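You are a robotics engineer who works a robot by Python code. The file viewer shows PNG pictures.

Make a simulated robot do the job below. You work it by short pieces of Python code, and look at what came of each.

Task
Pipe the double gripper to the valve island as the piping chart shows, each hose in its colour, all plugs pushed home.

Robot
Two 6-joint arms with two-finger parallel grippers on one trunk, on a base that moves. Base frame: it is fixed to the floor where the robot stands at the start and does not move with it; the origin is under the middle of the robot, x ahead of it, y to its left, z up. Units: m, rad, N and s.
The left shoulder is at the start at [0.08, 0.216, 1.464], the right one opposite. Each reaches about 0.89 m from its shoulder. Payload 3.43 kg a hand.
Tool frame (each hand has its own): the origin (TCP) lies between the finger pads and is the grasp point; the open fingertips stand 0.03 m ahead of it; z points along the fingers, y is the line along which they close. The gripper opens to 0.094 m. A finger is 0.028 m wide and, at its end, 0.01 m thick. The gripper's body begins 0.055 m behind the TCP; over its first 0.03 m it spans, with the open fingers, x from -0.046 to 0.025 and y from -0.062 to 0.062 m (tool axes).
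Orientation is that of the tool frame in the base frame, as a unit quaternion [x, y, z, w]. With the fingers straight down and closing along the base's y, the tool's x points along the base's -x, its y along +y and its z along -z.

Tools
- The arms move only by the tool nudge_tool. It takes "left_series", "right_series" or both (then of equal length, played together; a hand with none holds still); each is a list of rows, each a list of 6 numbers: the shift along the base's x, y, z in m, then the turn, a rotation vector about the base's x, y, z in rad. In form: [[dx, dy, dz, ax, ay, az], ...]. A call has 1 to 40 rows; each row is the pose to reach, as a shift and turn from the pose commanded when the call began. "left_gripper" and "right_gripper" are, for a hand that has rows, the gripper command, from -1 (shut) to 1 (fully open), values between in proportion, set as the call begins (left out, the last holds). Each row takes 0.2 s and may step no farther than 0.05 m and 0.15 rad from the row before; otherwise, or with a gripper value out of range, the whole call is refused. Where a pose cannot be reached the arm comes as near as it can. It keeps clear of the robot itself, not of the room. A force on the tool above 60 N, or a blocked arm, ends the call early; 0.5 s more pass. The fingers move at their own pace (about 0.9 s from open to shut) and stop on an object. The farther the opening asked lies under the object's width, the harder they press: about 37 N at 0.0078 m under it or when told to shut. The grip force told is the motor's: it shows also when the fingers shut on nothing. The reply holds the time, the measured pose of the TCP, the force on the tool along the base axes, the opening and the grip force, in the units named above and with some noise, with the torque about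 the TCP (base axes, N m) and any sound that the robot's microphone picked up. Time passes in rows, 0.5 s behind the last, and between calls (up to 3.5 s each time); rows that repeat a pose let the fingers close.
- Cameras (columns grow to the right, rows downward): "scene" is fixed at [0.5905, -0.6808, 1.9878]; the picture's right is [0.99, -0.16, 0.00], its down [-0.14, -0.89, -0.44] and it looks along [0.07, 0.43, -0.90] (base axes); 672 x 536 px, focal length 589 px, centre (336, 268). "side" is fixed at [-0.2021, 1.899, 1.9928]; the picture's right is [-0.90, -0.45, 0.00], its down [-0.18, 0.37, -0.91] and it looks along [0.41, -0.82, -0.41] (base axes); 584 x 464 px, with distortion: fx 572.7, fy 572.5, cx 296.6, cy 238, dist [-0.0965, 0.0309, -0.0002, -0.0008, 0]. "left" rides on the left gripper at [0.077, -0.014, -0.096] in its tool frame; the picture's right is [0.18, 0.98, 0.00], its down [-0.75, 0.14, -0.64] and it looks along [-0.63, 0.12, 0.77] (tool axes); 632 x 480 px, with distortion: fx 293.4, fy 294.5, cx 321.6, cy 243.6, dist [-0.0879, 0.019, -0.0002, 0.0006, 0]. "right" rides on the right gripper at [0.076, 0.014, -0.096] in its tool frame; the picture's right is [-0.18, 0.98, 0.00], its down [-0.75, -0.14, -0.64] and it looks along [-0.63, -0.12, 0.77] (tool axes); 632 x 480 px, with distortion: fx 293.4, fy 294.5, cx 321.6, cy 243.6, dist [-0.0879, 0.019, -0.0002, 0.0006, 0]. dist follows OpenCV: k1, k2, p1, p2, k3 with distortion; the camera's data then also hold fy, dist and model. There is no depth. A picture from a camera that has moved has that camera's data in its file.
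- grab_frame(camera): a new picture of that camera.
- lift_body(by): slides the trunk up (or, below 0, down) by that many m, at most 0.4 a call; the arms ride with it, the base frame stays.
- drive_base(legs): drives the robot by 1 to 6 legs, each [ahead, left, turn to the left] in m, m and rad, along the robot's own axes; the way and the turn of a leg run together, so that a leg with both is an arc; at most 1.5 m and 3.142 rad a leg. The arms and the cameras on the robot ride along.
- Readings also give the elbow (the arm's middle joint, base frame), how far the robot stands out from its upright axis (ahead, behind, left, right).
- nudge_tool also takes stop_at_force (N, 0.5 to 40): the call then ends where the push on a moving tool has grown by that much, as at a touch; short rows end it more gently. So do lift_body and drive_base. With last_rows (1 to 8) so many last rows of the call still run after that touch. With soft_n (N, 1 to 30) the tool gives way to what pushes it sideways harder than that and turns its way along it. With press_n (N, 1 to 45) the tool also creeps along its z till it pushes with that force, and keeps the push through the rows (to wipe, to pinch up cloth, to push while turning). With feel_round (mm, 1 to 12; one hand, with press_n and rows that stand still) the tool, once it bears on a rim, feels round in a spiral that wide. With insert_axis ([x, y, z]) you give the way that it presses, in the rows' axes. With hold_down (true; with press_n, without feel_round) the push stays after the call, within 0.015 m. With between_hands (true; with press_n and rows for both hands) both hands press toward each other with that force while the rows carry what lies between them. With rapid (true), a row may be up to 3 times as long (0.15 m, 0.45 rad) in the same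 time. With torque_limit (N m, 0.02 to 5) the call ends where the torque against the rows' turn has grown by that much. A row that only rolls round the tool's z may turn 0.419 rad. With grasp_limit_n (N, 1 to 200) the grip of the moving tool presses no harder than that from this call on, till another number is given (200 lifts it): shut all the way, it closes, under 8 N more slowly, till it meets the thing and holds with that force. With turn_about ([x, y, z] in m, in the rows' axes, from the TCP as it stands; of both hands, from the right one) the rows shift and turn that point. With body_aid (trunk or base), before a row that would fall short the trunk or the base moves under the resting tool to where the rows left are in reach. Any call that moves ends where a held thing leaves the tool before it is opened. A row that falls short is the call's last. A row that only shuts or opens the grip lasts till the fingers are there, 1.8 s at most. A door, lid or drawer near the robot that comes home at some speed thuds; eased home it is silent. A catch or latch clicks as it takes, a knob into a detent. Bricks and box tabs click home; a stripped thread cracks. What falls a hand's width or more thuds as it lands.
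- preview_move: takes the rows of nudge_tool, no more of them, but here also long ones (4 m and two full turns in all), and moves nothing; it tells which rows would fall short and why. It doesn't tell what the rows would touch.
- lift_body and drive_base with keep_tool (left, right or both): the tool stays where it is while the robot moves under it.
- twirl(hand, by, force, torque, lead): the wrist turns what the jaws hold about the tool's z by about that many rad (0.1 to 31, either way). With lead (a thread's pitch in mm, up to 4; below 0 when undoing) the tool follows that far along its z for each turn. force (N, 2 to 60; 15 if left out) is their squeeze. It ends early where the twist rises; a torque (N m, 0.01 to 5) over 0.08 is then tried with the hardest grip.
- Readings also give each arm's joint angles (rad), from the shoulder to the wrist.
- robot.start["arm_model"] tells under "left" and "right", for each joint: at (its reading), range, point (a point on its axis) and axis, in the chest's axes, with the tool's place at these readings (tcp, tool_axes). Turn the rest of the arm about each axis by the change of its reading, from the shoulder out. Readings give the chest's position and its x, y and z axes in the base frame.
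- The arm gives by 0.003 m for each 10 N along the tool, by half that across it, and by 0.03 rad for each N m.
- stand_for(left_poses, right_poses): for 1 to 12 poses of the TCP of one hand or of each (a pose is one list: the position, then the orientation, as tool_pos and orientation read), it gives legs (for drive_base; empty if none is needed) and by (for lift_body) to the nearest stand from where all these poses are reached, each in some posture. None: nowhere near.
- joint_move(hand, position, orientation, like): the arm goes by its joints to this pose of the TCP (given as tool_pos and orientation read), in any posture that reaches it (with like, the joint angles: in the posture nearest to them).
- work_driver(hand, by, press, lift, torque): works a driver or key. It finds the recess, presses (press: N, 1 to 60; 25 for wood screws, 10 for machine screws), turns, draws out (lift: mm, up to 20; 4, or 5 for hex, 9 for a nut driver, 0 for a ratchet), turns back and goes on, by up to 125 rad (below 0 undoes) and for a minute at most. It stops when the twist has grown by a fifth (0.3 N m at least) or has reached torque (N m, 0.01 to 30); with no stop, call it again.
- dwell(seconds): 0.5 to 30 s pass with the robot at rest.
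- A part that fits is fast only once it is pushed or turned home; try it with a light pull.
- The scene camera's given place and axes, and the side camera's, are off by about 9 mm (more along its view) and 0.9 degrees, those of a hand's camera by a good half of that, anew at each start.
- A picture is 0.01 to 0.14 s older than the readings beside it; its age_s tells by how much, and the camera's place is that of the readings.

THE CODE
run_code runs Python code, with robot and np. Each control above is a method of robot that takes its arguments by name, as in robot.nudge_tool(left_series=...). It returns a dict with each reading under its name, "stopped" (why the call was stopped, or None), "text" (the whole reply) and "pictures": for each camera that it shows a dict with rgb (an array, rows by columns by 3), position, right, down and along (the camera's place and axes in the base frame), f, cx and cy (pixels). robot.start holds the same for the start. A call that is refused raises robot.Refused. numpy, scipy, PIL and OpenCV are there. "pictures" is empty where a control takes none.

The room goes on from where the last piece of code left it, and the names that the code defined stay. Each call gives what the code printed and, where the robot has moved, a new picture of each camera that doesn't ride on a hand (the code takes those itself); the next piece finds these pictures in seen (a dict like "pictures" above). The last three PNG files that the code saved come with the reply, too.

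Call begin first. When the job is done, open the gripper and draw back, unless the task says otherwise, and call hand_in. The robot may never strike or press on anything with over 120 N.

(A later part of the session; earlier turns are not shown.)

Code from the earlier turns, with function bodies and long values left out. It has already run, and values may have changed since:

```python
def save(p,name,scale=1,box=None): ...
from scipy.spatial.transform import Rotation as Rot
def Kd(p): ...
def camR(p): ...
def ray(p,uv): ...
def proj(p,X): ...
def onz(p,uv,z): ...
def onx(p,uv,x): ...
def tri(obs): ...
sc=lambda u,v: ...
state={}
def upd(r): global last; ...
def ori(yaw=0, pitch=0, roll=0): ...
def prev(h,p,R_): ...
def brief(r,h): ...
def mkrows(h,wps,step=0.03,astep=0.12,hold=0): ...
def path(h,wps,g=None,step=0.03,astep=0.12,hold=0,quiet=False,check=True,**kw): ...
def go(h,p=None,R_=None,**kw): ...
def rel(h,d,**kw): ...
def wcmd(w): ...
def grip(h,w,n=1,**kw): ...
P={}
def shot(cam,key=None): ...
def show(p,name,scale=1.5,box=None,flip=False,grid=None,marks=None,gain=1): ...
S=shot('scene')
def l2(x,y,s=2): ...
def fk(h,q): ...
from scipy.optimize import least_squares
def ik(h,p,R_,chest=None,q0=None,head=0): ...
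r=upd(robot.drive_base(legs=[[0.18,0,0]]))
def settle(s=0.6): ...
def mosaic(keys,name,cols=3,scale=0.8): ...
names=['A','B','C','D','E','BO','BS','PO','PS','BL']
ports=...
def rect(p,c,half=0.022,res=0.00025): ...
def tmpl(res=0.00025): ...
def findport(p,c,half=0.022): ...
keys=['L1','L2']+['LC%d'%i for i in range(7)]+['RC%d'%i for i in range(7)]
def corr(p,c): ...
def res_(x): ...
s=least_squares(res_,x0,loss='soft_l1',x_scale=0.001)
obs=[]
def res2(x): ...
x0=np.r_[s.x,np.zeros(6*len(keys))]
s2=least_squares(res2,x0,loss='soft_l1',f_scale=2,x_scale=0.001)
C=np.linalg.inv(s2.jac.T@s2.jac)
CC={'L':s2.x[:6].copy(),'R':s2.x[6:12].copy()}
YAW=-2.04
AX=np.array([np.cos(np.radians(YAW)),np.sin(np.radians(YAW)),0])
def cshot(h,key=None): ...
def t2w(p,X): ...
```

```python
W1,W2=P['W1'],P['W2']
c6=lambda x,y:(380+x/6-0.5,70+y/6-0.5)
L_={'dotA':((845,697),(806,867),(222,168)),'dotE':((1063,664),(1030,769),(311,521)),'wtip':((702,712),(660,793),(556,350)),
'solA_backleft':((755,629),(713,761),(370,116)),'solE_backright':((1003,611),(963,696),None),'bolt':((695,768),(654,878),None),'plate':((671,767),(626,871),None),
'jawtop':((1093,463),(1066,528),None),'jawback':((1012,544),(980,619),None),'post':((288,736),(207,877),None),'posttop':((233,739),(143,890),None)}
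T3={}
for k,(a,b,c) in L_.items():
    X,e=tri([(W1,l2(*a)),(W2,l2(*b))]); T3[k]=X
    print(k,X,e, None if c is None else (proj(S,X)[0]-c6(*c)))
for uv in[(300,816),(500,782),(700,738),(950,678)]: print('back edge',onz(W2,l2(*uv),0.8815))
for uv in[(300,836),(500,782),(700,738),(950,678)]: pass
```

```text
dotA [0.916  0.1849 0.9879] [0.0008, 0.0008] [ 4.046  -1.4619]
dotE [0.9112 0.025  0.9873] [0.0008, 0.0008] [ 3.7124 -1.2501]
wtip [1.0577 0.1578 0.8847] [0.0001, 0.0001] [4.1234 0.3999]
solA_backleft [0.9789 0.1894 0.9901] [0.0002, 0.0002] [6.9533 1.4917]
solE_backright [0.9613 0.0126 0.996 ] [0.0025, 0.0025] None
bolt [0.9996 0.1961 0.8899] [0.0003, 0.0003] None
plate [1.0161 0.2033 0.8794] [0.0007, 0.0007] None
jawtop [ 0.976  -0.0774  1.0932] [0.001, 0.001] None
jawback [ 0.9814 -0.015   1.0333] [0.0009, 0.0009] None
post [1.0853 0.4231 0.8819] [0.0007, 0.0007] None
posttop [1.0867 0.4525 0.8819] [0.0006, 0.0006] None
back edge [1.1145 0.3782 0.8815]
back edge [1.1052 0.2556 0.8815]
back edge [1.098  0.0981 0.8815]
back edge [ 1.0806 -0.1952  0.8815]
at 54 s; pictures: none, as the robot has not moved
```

```python
def toolray(p,uv):
    o,v=ray(p,uv); t,R_=p['tcp']; return R_.inv().apply(o-t),R_.inv().apply(v)
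def sym(p,a,b):
    A=np.zeros((3,3));bb=np.zeros(3)
    for uv,m in((a,np.array([1,1,1])),(b,np.array([1,-1,1]))):
        o,v=toolray(p,uv);o=o*m;v=v*m;M=np.eye(3)-np.outer(v,v);A+=M;bb+=M@o
    return np.linalg.solve(A,bb)
for n,a,b in[('housing upper',(99,89),(1216,176)),('housing lower',(200,268),(1075,370)),('tip near',(417,568),(833,641)),('tip far',(457,482),(829,540)),('carriage',(153,234),(1182,350)),('finger step',(316,484),(958,588)),('blue',(145,74),(1180,138)),('screw',(215,200),(1044,285))]:
    print(n,sym(W1,l2(*a),l2(*b)))
def wpose(tilt,lean): return Rot.from_euler('z',YAW,degrees=True)*Rot.from_euler('y',-tilt,degrees=True)*ori(-90,lean)
for hd in(-20,-30,-40):
  for ch in ([0.22,0,1.35],[0.24,0.03,1.35],[0.24,0.05,1.3],[0.26,0.05,1.35]):
    Rw=wpose(9,20); tcp=np.array([1.058,0.128,0.887])-Rw.apply([0,0,0.03])
    q,e,pp=ik('left',tcp,Rw,ch,head=np.radians(hd))
    print(hd,ch,round(e,3),q,pp[3],pp[5])
```

```text
housing upper [ 0.0176  0.0529 -0.0715]
housing lower [ 0.0175  0.053  -0.0504]
tip near [0.0059 0.0537 0.0444]
tip far [-0.0232  0.0533  0.0438]
carriage [ 0.0073  0.0706 -0.0484]
finger step [0.0054 0.0704 0.0137]
blue [ 0.0117  0.0521 -0.0718]
screw [ 0.0184  0.0442 -0.0603]
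-20 [0.22, 0, 1.35] 0.014 [ 0.3984  1.1069  0.      0.2181  0.3825 -1.178  -1.7964] [0.7089 0.1922 1.2212] [1.0076 0.2069 1.108 ]
-20 [0.24, 0.03, 1.35] 0.0 [ 0.3556  1.0562  0.      0.3158  0.375  -1.2524 -1.7378] [0.7224 0.2075 1.2041] [1.0264 0.2095 1.1051]
-20 [0.24, 0.05, 1.3] 0.0 [ 0.3243  0.9633  0.      0.6651  0.3521 -1.4811 -1.615 ] [0.7073 0.2175 1.1238] [1.0264 0.2095 1.1051]
-20 [0.26, 0.05, 1.35] 0.0 [ 0.3235  0.8686  0.      0.6949  0.3547 -1.42   -1.6368] [0.7092 0.2177 1.1445] [1.0264 0.2095 1.1051]
-30 [0.22, 0, 1.35] 0.0 [ 0.6228  0.9797  0.      0.4738  0.3753 -1.3618 -1.795 ] [0.7168 0.1787 1.179 ] [1.0264 0.2095 1.1051]
-30 [0.24, 0.03, 1.35] 0.0 [ 0.5772  0.8271  0.      0.7751  0.3629 -1.484  -1.6978] [0.7082 0.1925 1.1322] [1.0264 0.2095 1.1051]
-30 [0.24, 0.05, 1.3] 0.0 [ 0.5444  0.8227  0.      0.9401  0.3577 -1.6229 -1.6107] [0.7076 0.2029 1.0809] [1.0264 0.2095 1.1051]
-30 [0.26, 0.05, 1.35] 0.0 [ 0.5451  0.7326  0.      0.9529  0.3574 -1.5507 -1.6385] [0.7067 0.2027 1.1056] [1.0264 0.2095 1.1051]
-40 [0.22, 0, 1.35] 0.0 [ 0.8545  0.8474  0.      0.7362  0.3731 -1.5036 -1.8007] [0.7122 0.16   1.1381] [1.0264 0.2095 1.1051]
-40 [0.24, 0.03, 1.35] 0.0 [ 0.8095  0.7355  0.      0.9475  0.368  -1.5801 -1.7228] [0.7086 0.174  1.1064] [1.0264 0.2095 1.1051]
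-40 [0.24, 0.05, 1.3] 0.0 [ 0.7757  0.742   0.      1.0924  0.368  -1.7094 -1.6372] [0.7111 0.185  1.0581] [1.0264 0.2095 1.1051]
-40 [0.26, 0.05, 1.35] 0.0 [ 0.7785  0.6524  0.      1.0983  0.3653 -1.6322 -1.6699] [0.7083 0.1839 1.0847] [1.0264 0.2095 1.1051]
at 54 s; pictures: none, as the robot has not moved
```

```python
go('left',[0.70,0.36,1.20],ori(-20,25),quiet=True)
go('right',[0.55,-0.20,1.14],ori(0,30),quiet=True)
r=upd(robot.drive_base(legs=[[0.055,0.03,0],[0,0,-0.50]])); print(r['stopped'])
r=upd(robot.lift_body(by=-0.09)); print(r['text'])
```

```text
Traceback (most recent call last):
  File "code18", line 2, in <module>
    go('left',[0.70,0.36,1.20],ori(-20,25),quiet=True)
    ~~^^^^^^^^^^^^^^^^^^^^^^^^^^^^^^^^^^^^^^^^^^^^^^^^
  File "code4", line 33, in go
    def go(h,p=None,R_=None,**kw): return path(h,[(p,R_)],**kw)
                                          ~~~~^^^^^^^^^^^^^^^^^
  File "code4", line 27, in path
    if 'every row is in reach' not in t: raise RuntimeError(t)
                                         ^^^^^^^^^^^^^^^^^^^^^
RuntimeError: left hand would fall short: row 6, 7, 8 (row 6: joint 5 at its end (1 is at the shoulder); short by 0.01 m and 0.017 rad; no clear posture reaches the last pose from here; it does with the base -0.1 m ahead and 0.0 to the left; it does with the tool turned by [0.087, -0.227, 0.07] rad about the base axes; with body_aid the robot looks for a place from which the rows are in reach)
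at 54 s; pictures: scene, side
```

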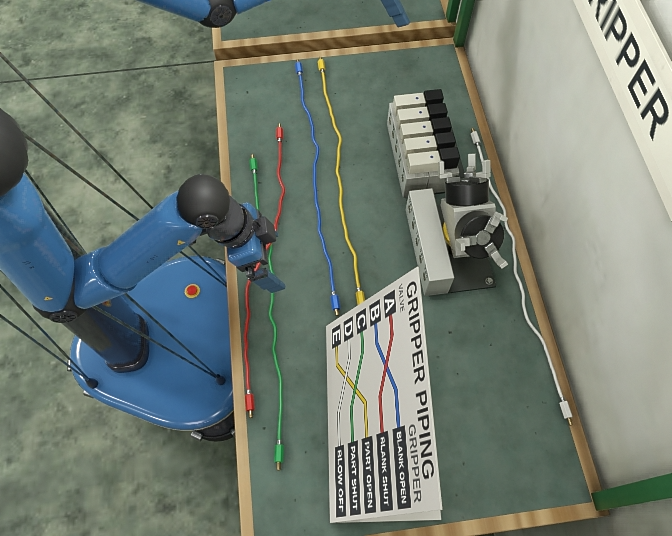

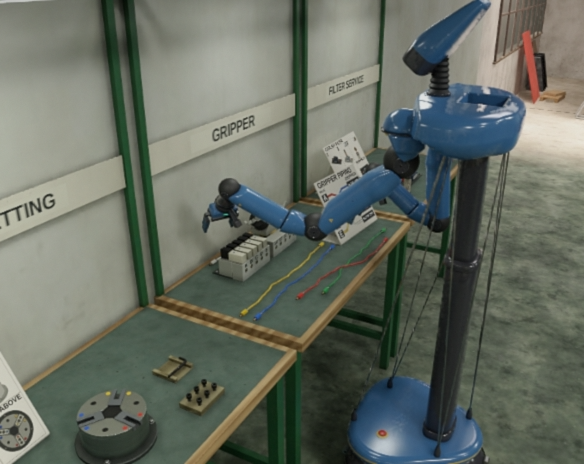

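```python
go('left',[0.68,0.48,1.18],ori(0,50),quiet=True)
go('right',[0.55,-0.20,1.14],ori(0,45),quiet=True)
r=upd(robot.drive_base(legs=[[0.055,0.03,0],[0,0,-0.50]])); print(r['stopped'])
r=upd(robot.lift_body(by=-0.09)); print(r['text'])
```

```text
Traceback (most recent call last):
  File "code19", line 3, in <module>
    go('right',[0.55,-0.20,1.14],ori(0,45),quiet=True)
    ~~^^^^^^^^^^^^^^^^^^^^^^^^^^^^^^^^^^^^^^^^^^^^^^^^
  File "code4", line 33, in go
    def go(h,p=None,R_=None,**kw): return path(h,[(p,R_)],**kw)
                                          ~~~~^^^^^^^^^^^^^^^^^
  File "code4", line 27, in path
    if 'every row is in reach' not in t: raise RuntimeError(t)
                                         ^^^^^^^^^^^^^^^^^^^^^
RuntimeError: right hand would fall short: row 2, 3, 4 (row 2: joint 3 at its end (1 is at the shoulder); short by 0.011 m and 0.087 rad; no clear posture reaches the last pose from here; it does with the base -0.071 m ahead and 0.071 to the left; it does with the tool turned by [-0.367, 0.0, -0.367] rad about the base axes; with body_aid the robot looks for a place from which the rows are in reach)
at 57 s; pictures: scene, side
```

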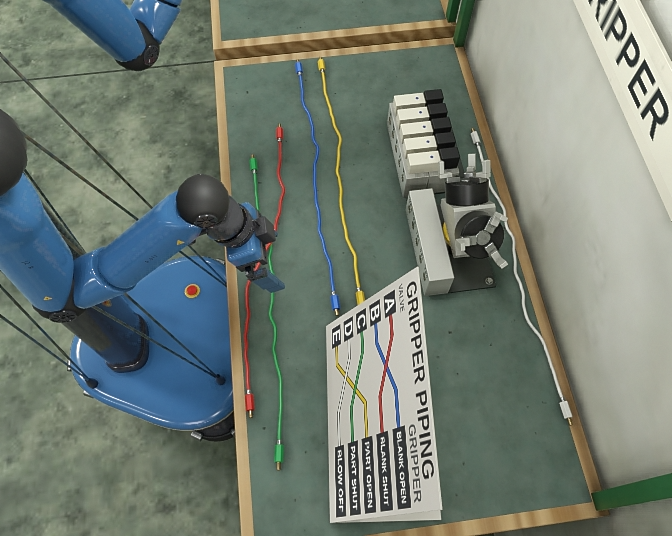

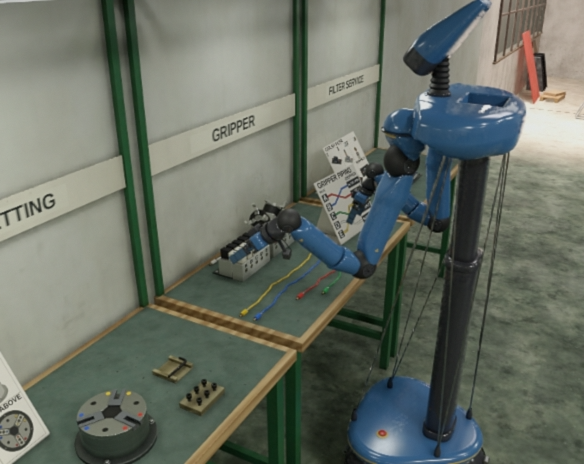

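```python
r=upd(robot.drive_base(legs=[[0.055,0.03,0],[0,0,-0.50]])); print(r['stopped'])
r=upd(robot.lift_body(by=-0.09)); print(r['text'])
```

```text
None
t: 61.1
left_tool_pos: [0.8996, 0.2142, 1.0903]
left_orientation: [0.226, 0.879, -0.103, 0.407]
left_wrist_force: [-0.1, 0.9, 1.0]
left_ft_torque: [0.02, 0.01, -0.02]
left_width: 0.094
left_grasp_force: 0.0
left_joint angles: [0.794, 0.229, 0.0, 2.11, 0.574, -1.634, -0.543]
left_elbow: [0.5189, 0.2162, 1.0294]
right_tool_pos: [0.4633, -0.3208, 0.9925]
right_orientation: [0.243, 0.954, -0.044, 0.168]
right_wrist_force: [-0.6, -0.4, 0.2]
right_ft_torque: [0.0, 0.02, -0.01]
right_width: 0.094
right_grasp_force: 0.0
right_joint angles: [-0.08, -0.232, 0.0, 2.489, -0.03, -1.909, 0.065]
right_elbow: [0.1536, -0.1802, 1.0121]
trunk travel left (down, up): [-0.705, 0.135]
robot x, y, heading: [0.2301, 0.0288, -0.497]
stands out: [0.53, 0.382, 0.544, 0.355]
chest position: [0.2314, 0.03, 1.3732]
chest axes: [[0.8778, -0.479, -0.0002], [0.479, 0.8778, -0.0001], [0.0002, 0.0, 1.0]]
at 61 s; pictures: scene, side
```

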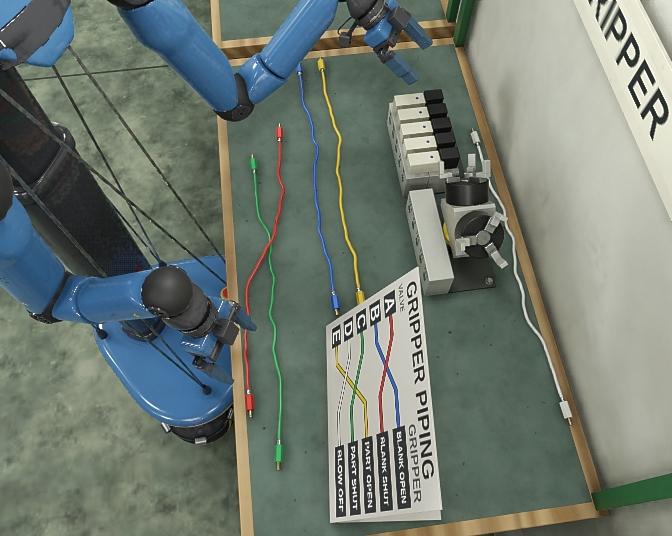

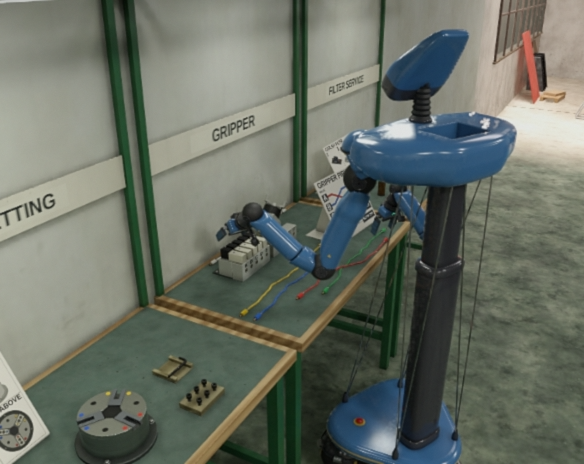

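```python
Rw=wpose(9,20)
path('left',[([0.99,0.25,1.07],Rw),([1.035,0.21,1.03],Rw)],g=wcmd(0.04)); settle(); cshot('left','W3')
show(P['W3'],'a.png',2,flip=True,grid=50)
print(last['left_elbow'],last['left_joint angles'])
```

```text
left pos [1.0363 0.2084 1.0325] ypr [-95.2  19.9   9.7] F [-1.2, -0.6, -0.2] w 0.04 gf 0.1 stop: None
    ["left joints allow a turn about the tool's z of: [1.222, -4.712]"]
[0.7001, 0.2269, 1.1626] [0.665, 0.845, 0.0, 1.04, 0.386, -1.782, -1.695]
at 65 s; pictures: scene, side, a.png
```

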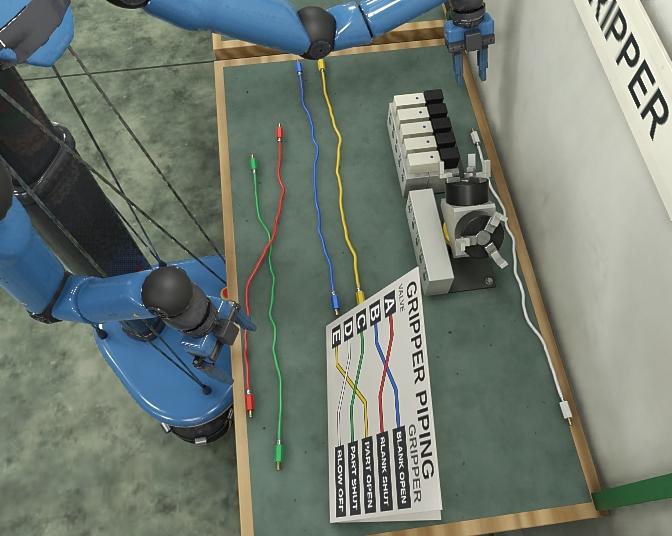

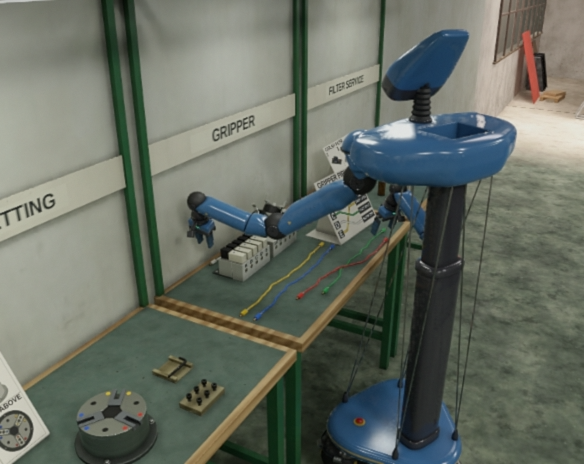

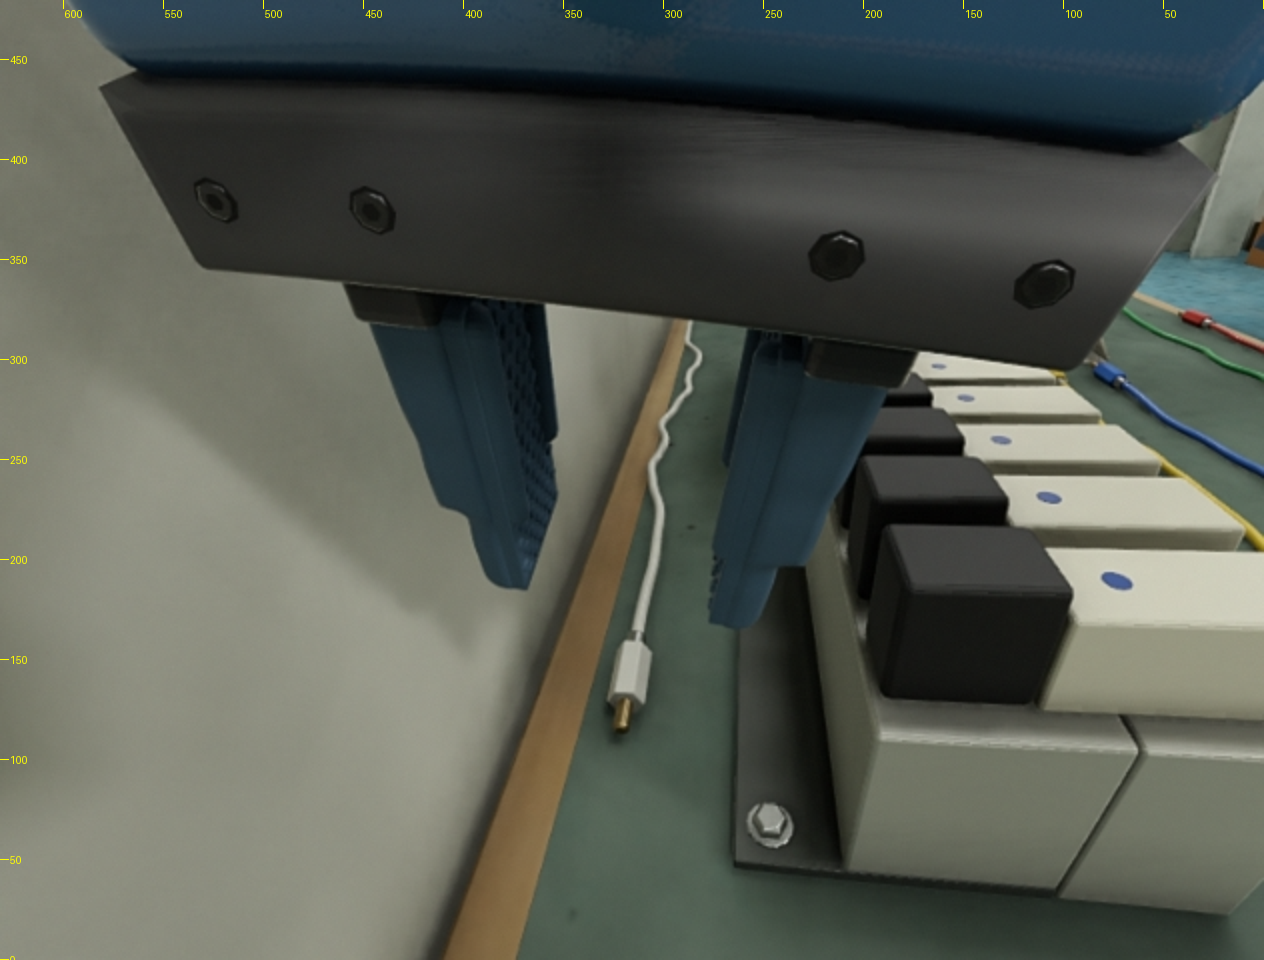

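```python
W3=P['W3']
print('tip',tri([(W1,l2(703,712)),(W2,l2(661,793)),(W3,l2(621,729))]))
print('bolt',tri([(W1,l2(695,766)),(W2,l2(654,876)),(W3,l2(769,817))]))
print('plate',tri([(W1,l2(671,767)),(W2,l2(626,871)),(W3,l2(734,862))]))
print('front',onz(W3,l2(625,703),0.888),'rear',onz(W3,l2(637,645),0.888))
print('edge',onz(W3,l2(445,955),0.88),onz(W3,l2(570,600),0.88))
print('sol',onz(W3,l2(885,526),0.994),onz(W3,l2(862,457),0.994))
show(W3,'a.png',10,(280,95,360,175),flip=True,grid=10)
tcp=np.array([1.058,0.128,0.887])-Rw.apply([0,0,0.03]); print(tcp); print(prev('left',tcp,Rw))
```

```text
tip (array([1.057 , 0.1573, 0.8852]), [0.0001, 0.0003, 0.0003])
bolt (array([1.0003, 0.1951, 0.891 ]), [0.0011, 0.0007, 0.0017])
plate (array([1.0123, 0.2057, 0.8837]), [0.0009, 0.0011, 0.0004])
front [1.0567 0.146  0.888 ] rear [1.0556 0.1126 0.888 ]
edge [1.1012 0.2418 0.88  ] [1.0977 0.0738 0.88  ]
sol [0.9714 0.169  0.994 ] [0.9693 0.1282 0.994 ]
[1.054  0.1384 0.9148]
every row is in reach
at 65 s; pictures: scene, side, a.png
```

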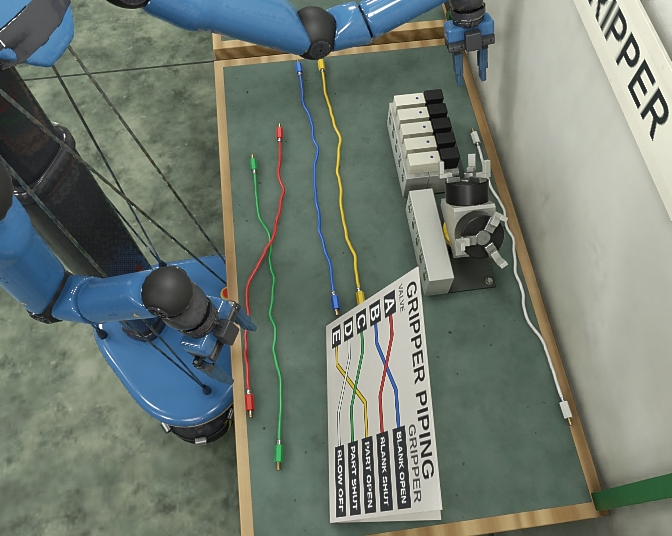

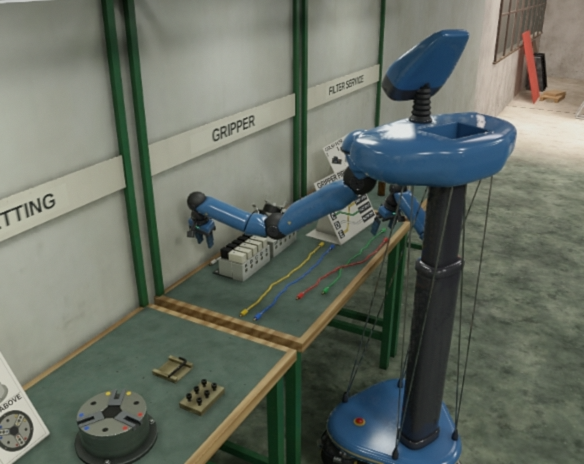

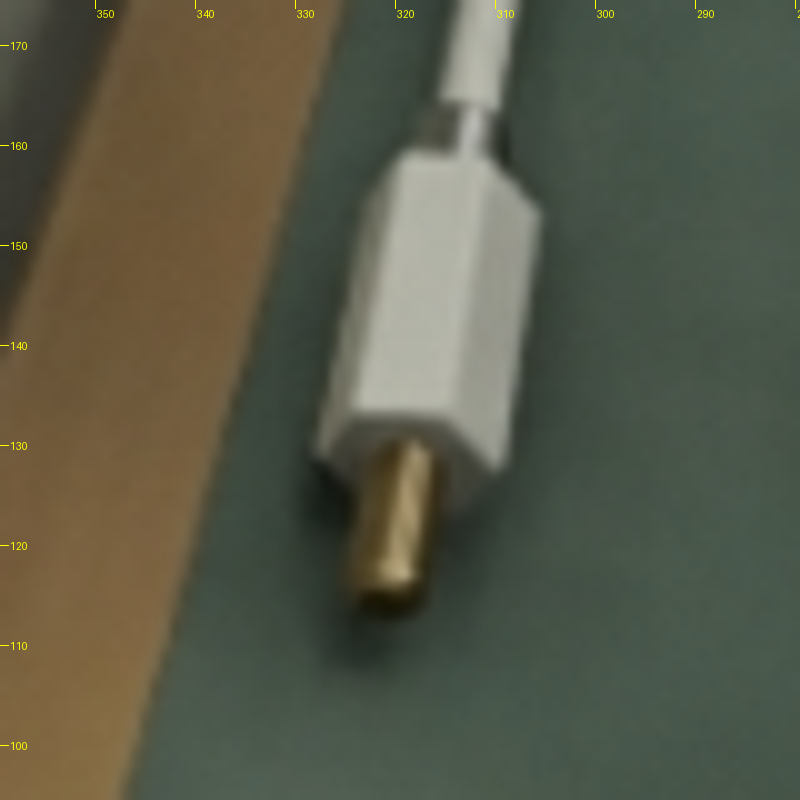

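```python
Rw=wpose(8,12); zt=Rw.apply([0,0,1.])
tcp=np.array([1.056,0.129,0.885])-0.03*zt
go('left',tcp-0.10*zt,Rw,g=wcmd(0.034))
go('left',tcp-0.025*zt,Rw,stop_at_force=5)
settle(); cshot('left','W4'); show(P['W4'],'a.png',2,flip=True,grid=50,marks=proj(P['W4'],[[1.056,0.129,0.886]]))
```

```text
left pos [1.0338 0.1558 1.0119] ypr [-93.7  11.8   8. ] F [0.0, 0.0, -0.4] w 0.0344 gf 0.0 stop: None
    ["left joints allow a turn about the tool's z of: [1.396, -4.538]"]
left pos [1.0504 0.1419 0.9358] ypr [-93.7  11.8   8. ] F [1.0, -1.1, -0.2] w 0.0344 gf 0.1 stop: None
    ["left joints allow a turn about the tool's z of: [1.222, -4.538]"]
at 71 s; pictures: scene, side, a.png
```

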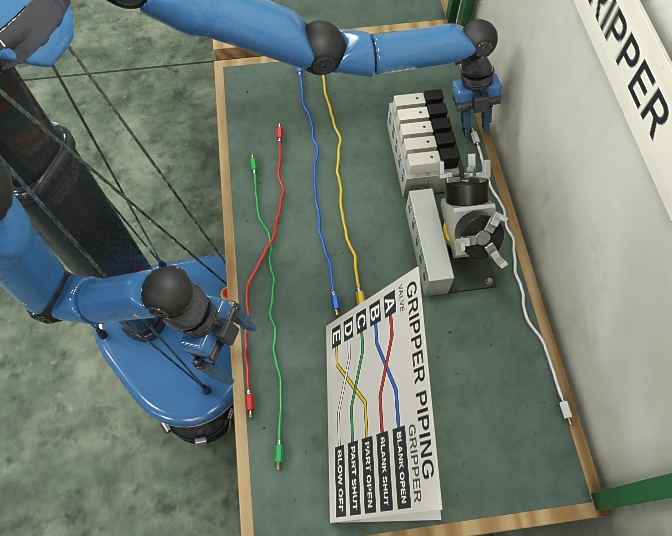

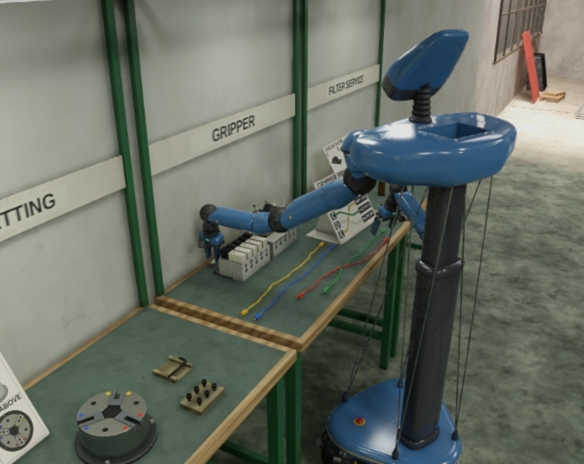

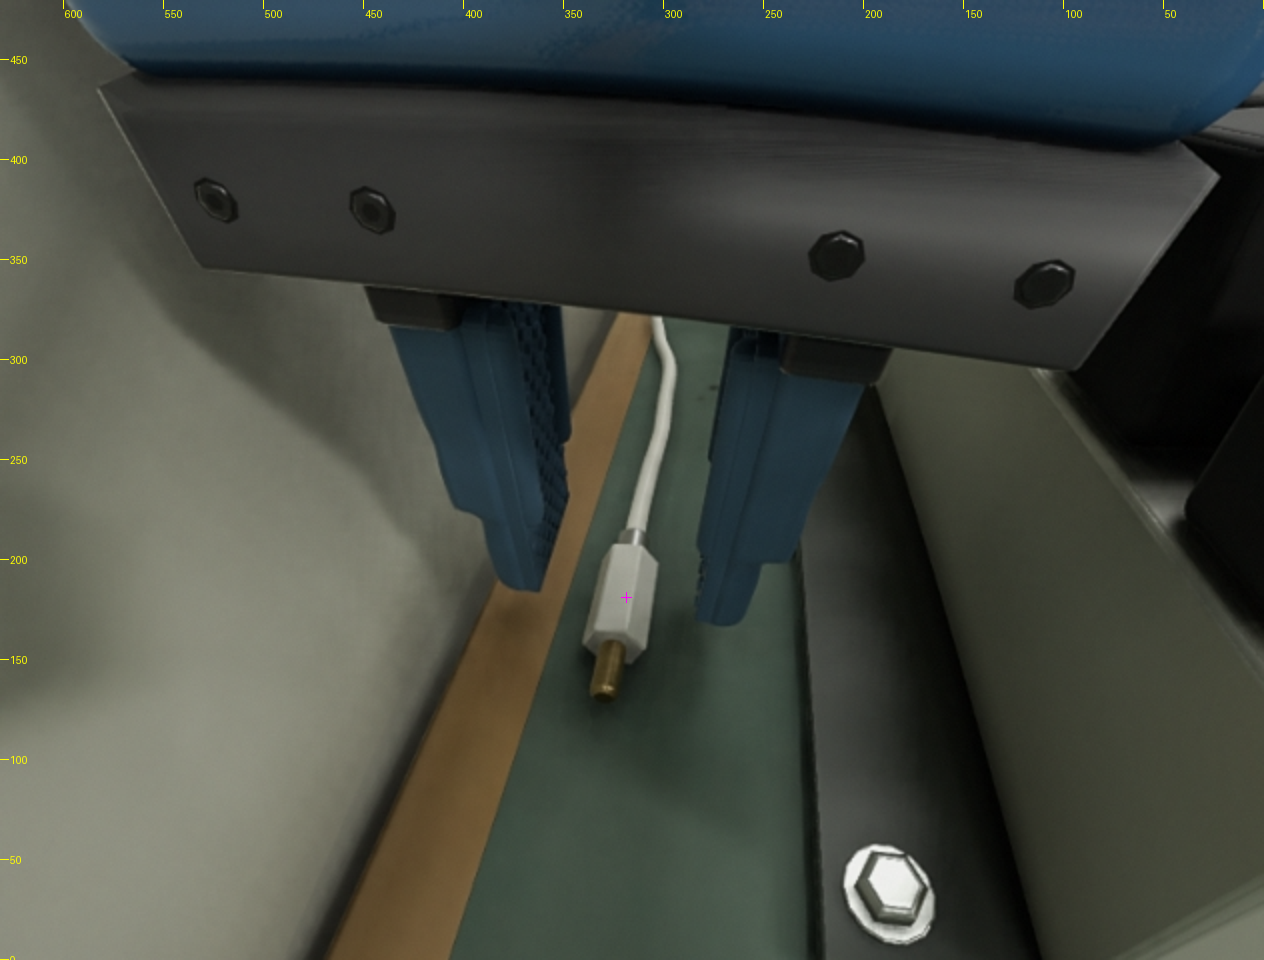

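```python
print(state['left'][0], tcp)
d=tcp-state['left'][0]; 
r=rel('left',d*0.75,step=0.005,stop_at_force=3); settle(); print(state['left'][0])
d=tcp-state['left'][0]
r=rel('left',d+[0,0,-0.006],step=0.001,stop_at_force=2.5); settle(); brief(last,'left')
```

```text
[1.0503 0.1419 0.9359] [1.0521 0.1354 0.9141]
left pos [1.0535 0.1366 0.9199] ypr [-93.7  11.8   8. ] F [-0.8, 0.6, 0.0] w 0.0344 gf 0.0 stop: None
    ["left joints allow a turn about the tool's z of: [1.222, -4.538]"]
[1.0533 0.1368 0.9198]
left pos [1.0539 0.137  0.9148] ypr [-93.7  11.9   8. ] F [-0.7, 0.3, 1.7] w 0.0344 gf 0.0 stop: stopped in row 5 (left hand): the force on the tool changed by as much as was asked; the commanded pose now lies on the row's line, as far along as the tool got
    ["left joints allow a turn about the tool's z of: [1.222, -4.538]", "stopped in row 5 (left hand): the force on the tool changed by as much as was asked; the commanded pose now lies on the row's line, as far along as the tool got"]
left pos [1.0545 0.1377 0.9156] ypr [-93.7  11.8   8. ] F [0.3, 1.4, 1.7] w 0.0344 gf 0.0 stop: None
at 75 s; pictures: scene, side
```

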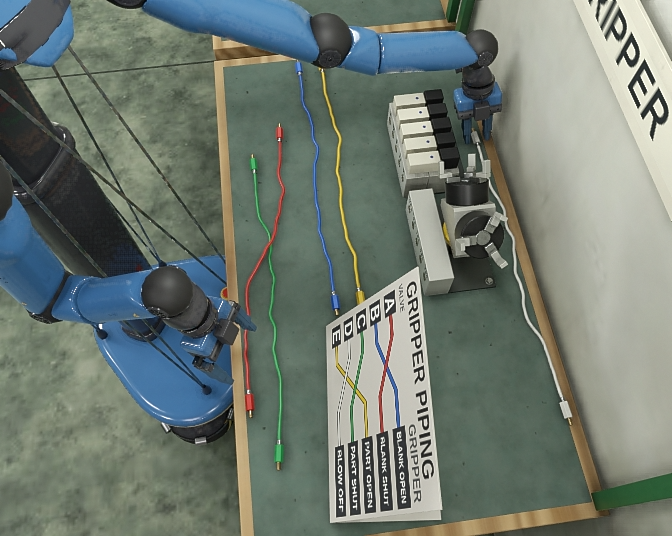

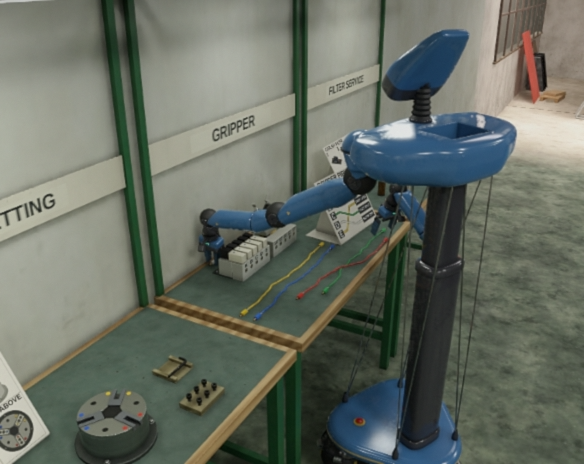

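```python
TZ=0.880
rel('left',[-0.001,0,0.001],quiet=True)
grip('left',0,n=4,grasp_limit_n=25)
cshot('left','W5')
rel('left',[-0.006,0.01,0.03],step=0.01); cshot('left','W6')
show(P['W5'],'a.png',3,(170,80,470,330),flip=True);show(P['W6'],'b.png',3,(170,80,470,330),flip=True)
```

```text
left pos [1.0535 0.137  0.9151] ypr [-93.7  11.8   8. ] F [-1.2, -0.5, 0.0] w 0.0149 gf 21.4 stop: None
    ["left joints allow a turn about the tool's z of: [1.222, -4.538]"]
left pos [1.0478 0.1482 0.9467] ypr [-93.7  11.8   8. ] F [-0.1, -0.2, -0.6] w 0.0149 gf 21.5 stop: None
    ["left joints allow a turn about the tool's z of: [1.222, -4.538]"]
at 79 s; pictures: scene, side, a.png, b.png
```

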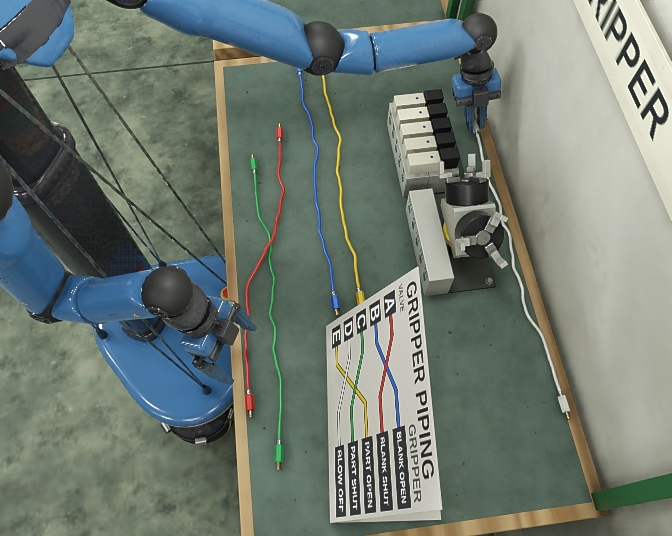

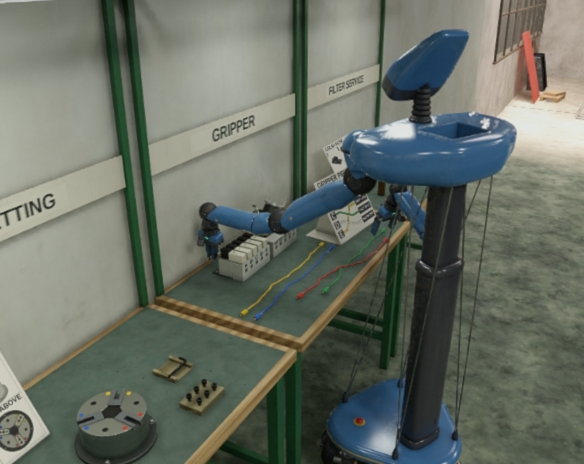

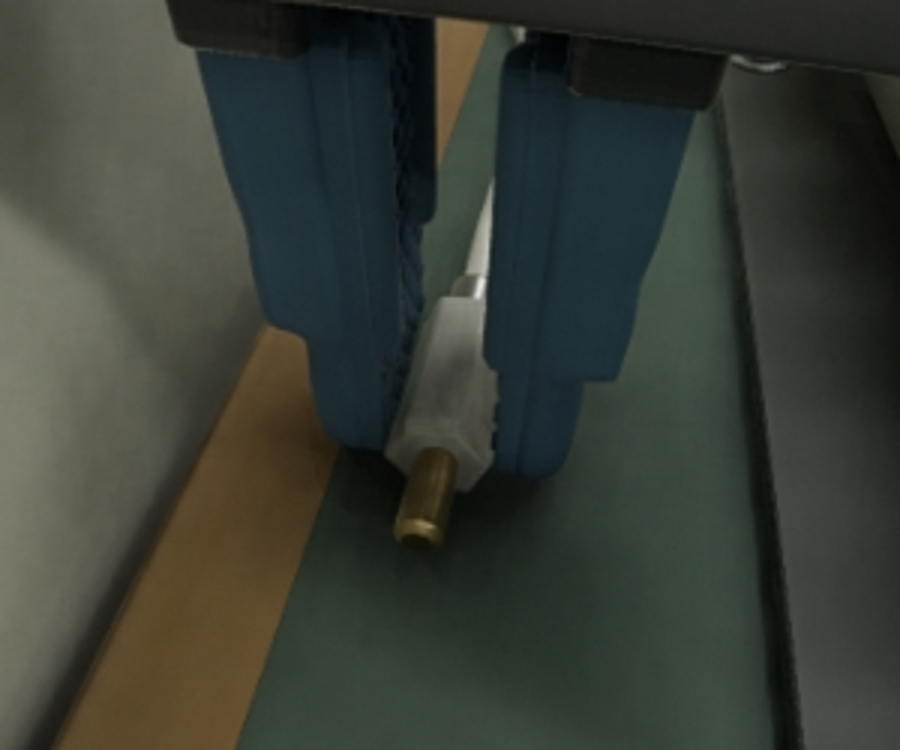

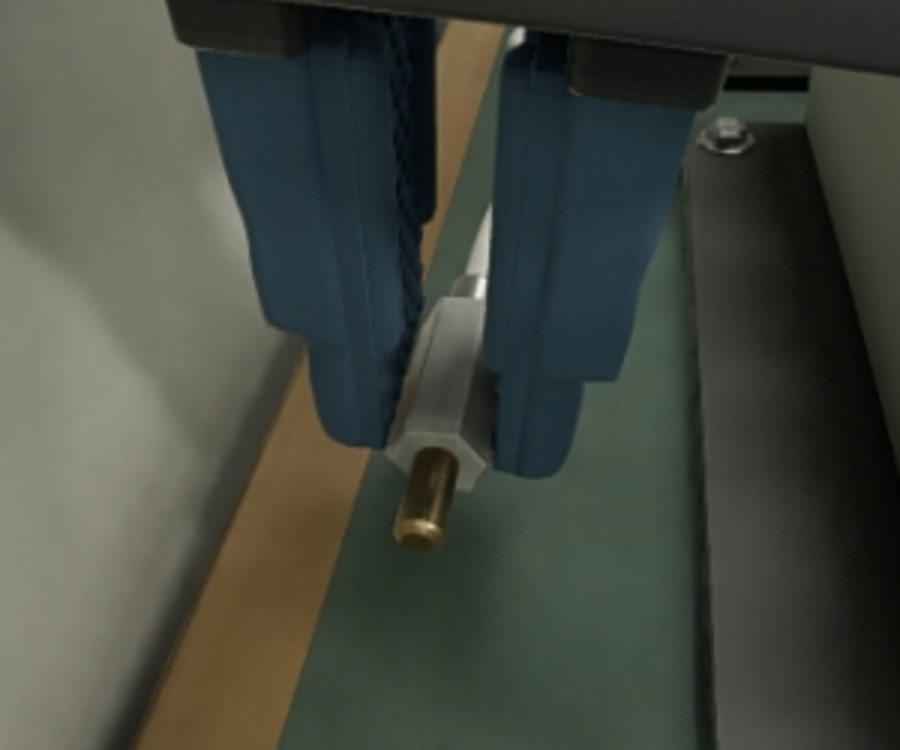

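```python
path('left',[([1.045,0.26,0.99],wpose(10,10)),([1.035,0.36,1.08],wpose(22,5))],stop_at_force=5)
print(prev('left',[1.01,0.50,1.22],wpose(50,0)))
print(prev('left',[1.0,0.60,1.32],wpose(65,-10)))
```

```text
left pos [1.033  0.3592 1.0796] ypr [-94.2   4.7  22.3] F [-0.4, -0.2, -0.3] w 0.0148 gf 21.2 stop: None
    ["left joints allow a turn about the tool's z of: [1.047, -4.887]"]
every row is in reach
every row is in reach
at 90 s; pictures: scene, side
```

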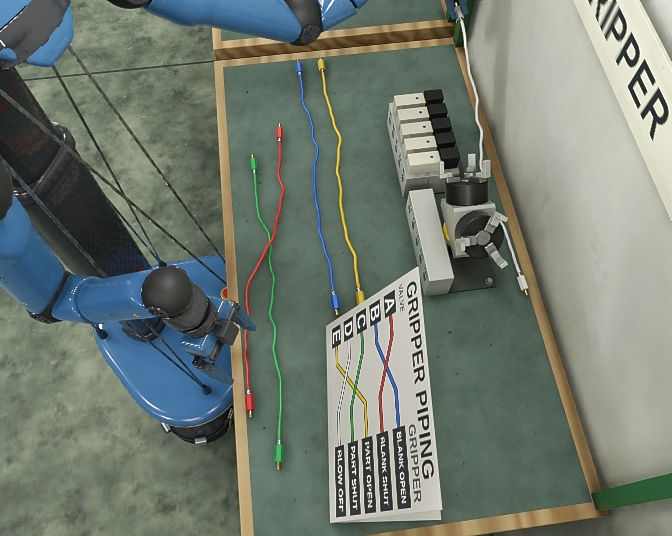

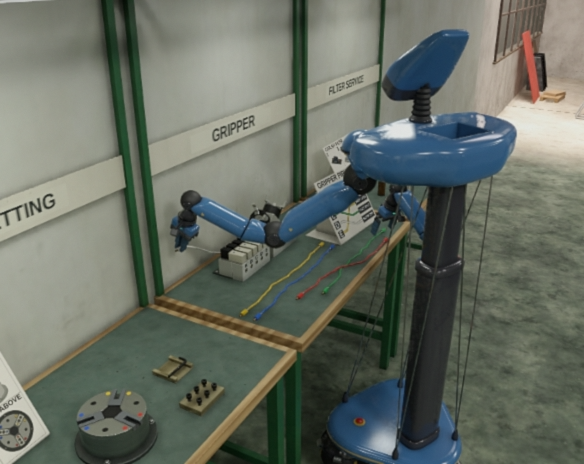

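```python
path('left',[([1.01,0.50,1.22],wpose(50,0)),([1.005,0.60,1.32],wpose(65,-10))],stop_at_force=5)
SD=shot('side'); show(SD,'a.png',4,(100,100,340,330))
```

```text
left pos [1.0053 0.6014 1.3212] ypr [-83.2  -4.4  65.2] F [0.9, 0.8, -0.8] w 0.0148 gf 21.2 stop: None
    ["left joints allow a turn about the tool's z of: [0.873, -5.061]"]
at 104 s; pictures: scene, side, a.png
```

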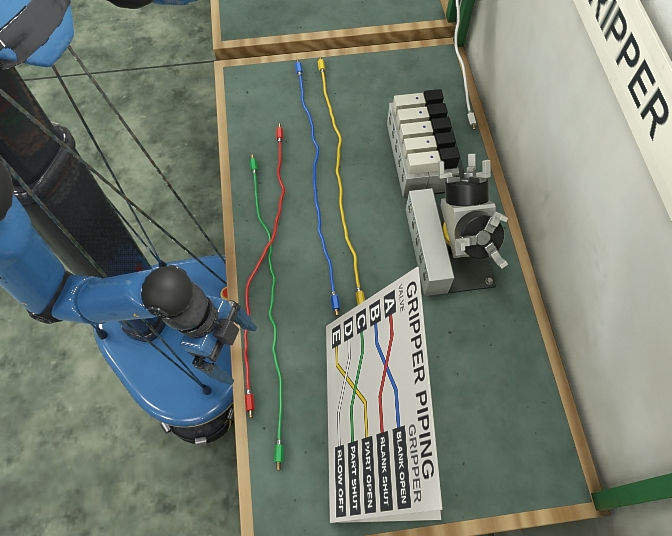

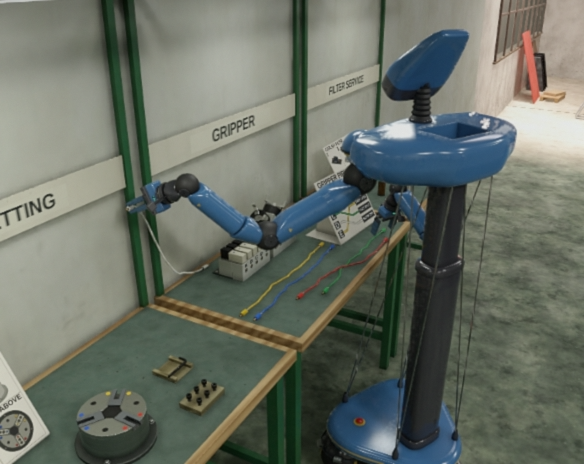

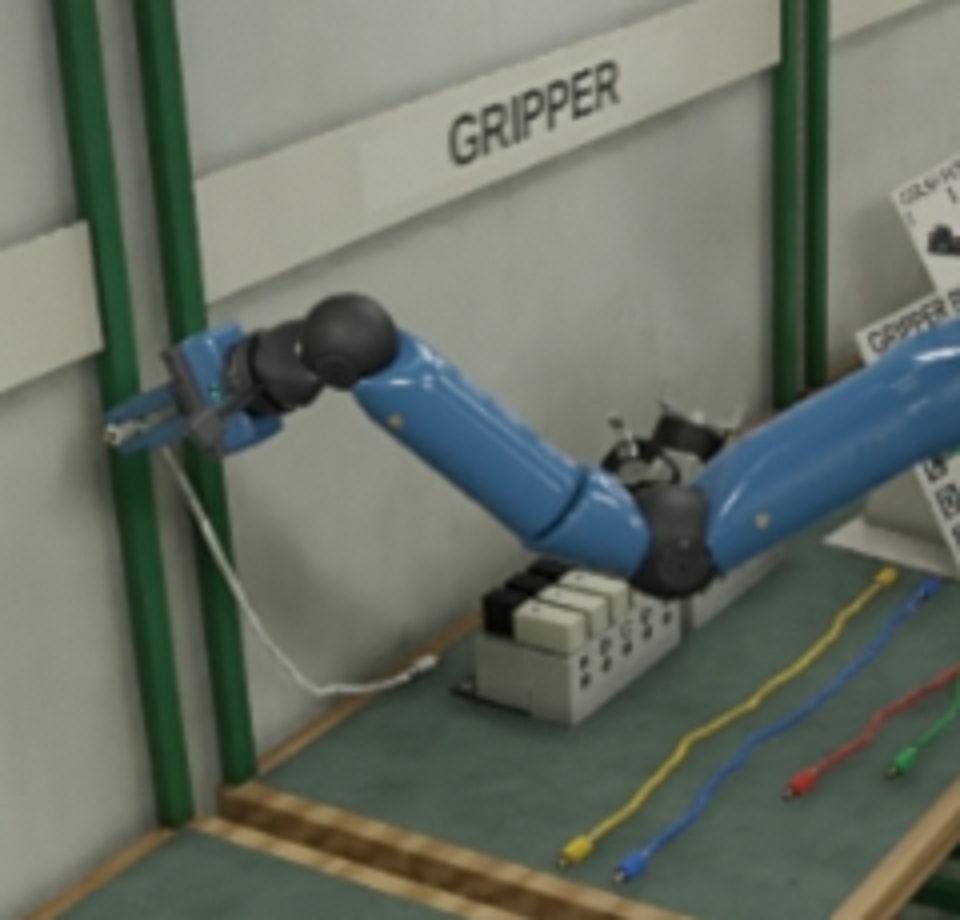

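```python
path('left',[([0.98,0.60,1.48],wpose(80,-10))],stop_at_force=5)
SD=shot('side'); show(SD,'a.png',4,(100,100,340,330))
```

```text
left pos [0.9797 0.5964 1.4788] ypr [-82.4  -1.4  80.1] F [-0.3, 0.6, -0.2] w 0.0148 gf 21.3 stop: None
    ["left joints allow a turn about the tool's z of: [1.047, -4.887]"]
at 115 s; pictures: scene, side, a.png
```

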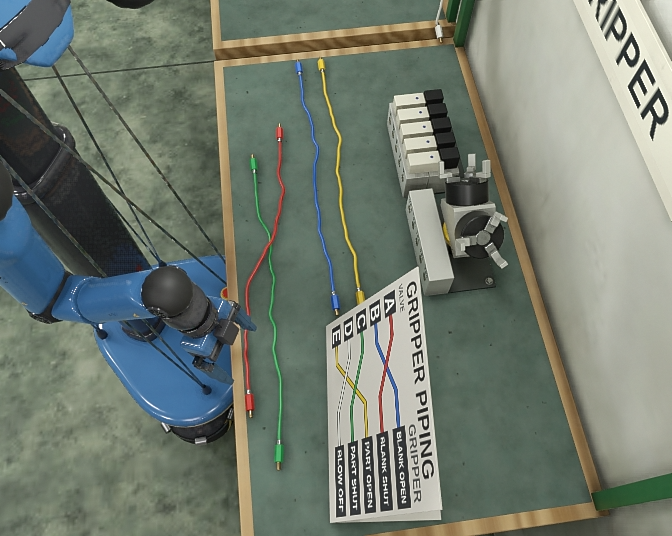

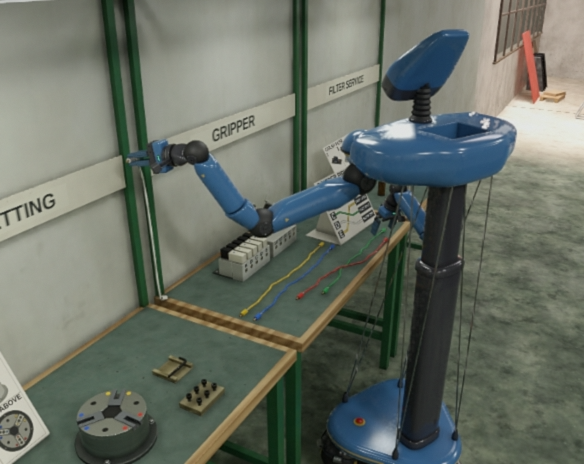

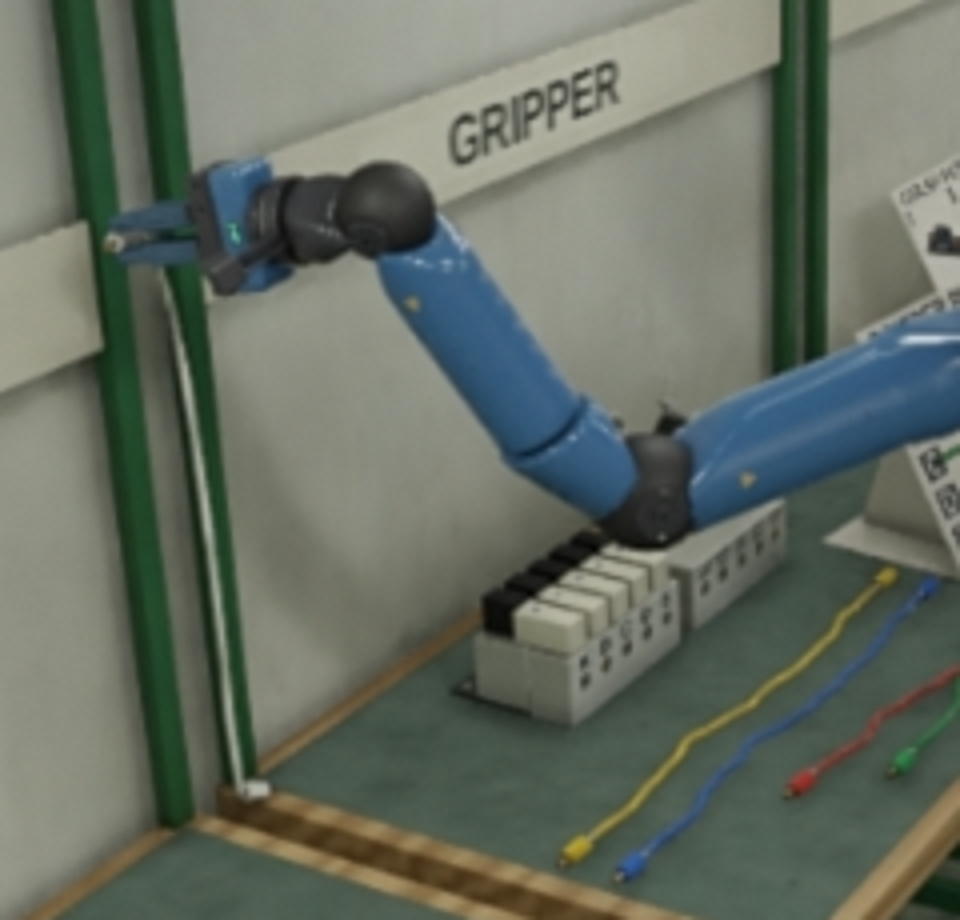

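```python
r=upd(robot.lift_body(by=0.09)); brief(r,'left')
go('left',[0.82,0.46,1.57],wpose(85,0),step=0.012)
r=upd(robot.drive_base(legs=[[0,0,0.50],[-0.05,-0.03,0]],keep_tool='left')); print(r['text'])
```

```text
left pos [0.9804 0.5984 1.5679] ypr [-82.4  -1.4  80.1] F [-0.4, -0.4, -0.2] w 0.0148 gf 21.5 stop: None
left pos [0.8203 0.458  1.5713] ypr [-91.7   0.1  85.2] F [0.2, -0.9, -1.3] w 0.0148 gf 21.8 stop: None
    ["left joints allow a turn about the tool's z of: [1.396, -4.538]"]
t: 130.6
left_tool_pos: [0.8236, 0.4584, 1.5712]
left_orientation: [0.53, 0.512, 0.47, 0.486]
left_wrist_force: [0.5, -0.6, 0.1]
left_ft_torque: [0.03, 0.01, 0.0]
left_width: 0.0147
left_grasp_force: 21.1
left_joint angles: [0.618, 0.97, 0.0, 1.925, 0.648, -1.457, -1.721]
left_elbow: [0.5251, 0.3994, 1.2901]
right_tool_pos: [0.552, -0.1997, 1.0817]
right_orientation: [0.003, 0.985, -0.002, 0.173]
right_wrist_force: [0.7, 0.2, -0.2]
right_ft_torque: [0.01, 0.0, -0.02]
right_width: 0.094
right_grasp_force: 0.1
right_joint angles: [-0.08, -0.232, 0.0, 2.487, -0.03, -1.908, 0.065]
right_elbow: [0.2096, -0.2212, 1.101]
trunk travel left (down, up): [-0.795, 0.045]
robot x, y, heading: [0.1834, 0.0006, -0.011]
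stands out: [0.671, 0.342, 0.569, 0.304]
chest position: [0.1829, 0.0004, 1.4635]
chest axes: [[1.0, -0.0066, -0.0009], [0.0066, 1.0, -0.0006], [0.0009, 0.0006, 1.0]]
at 131 s; pictures: scene, side
```

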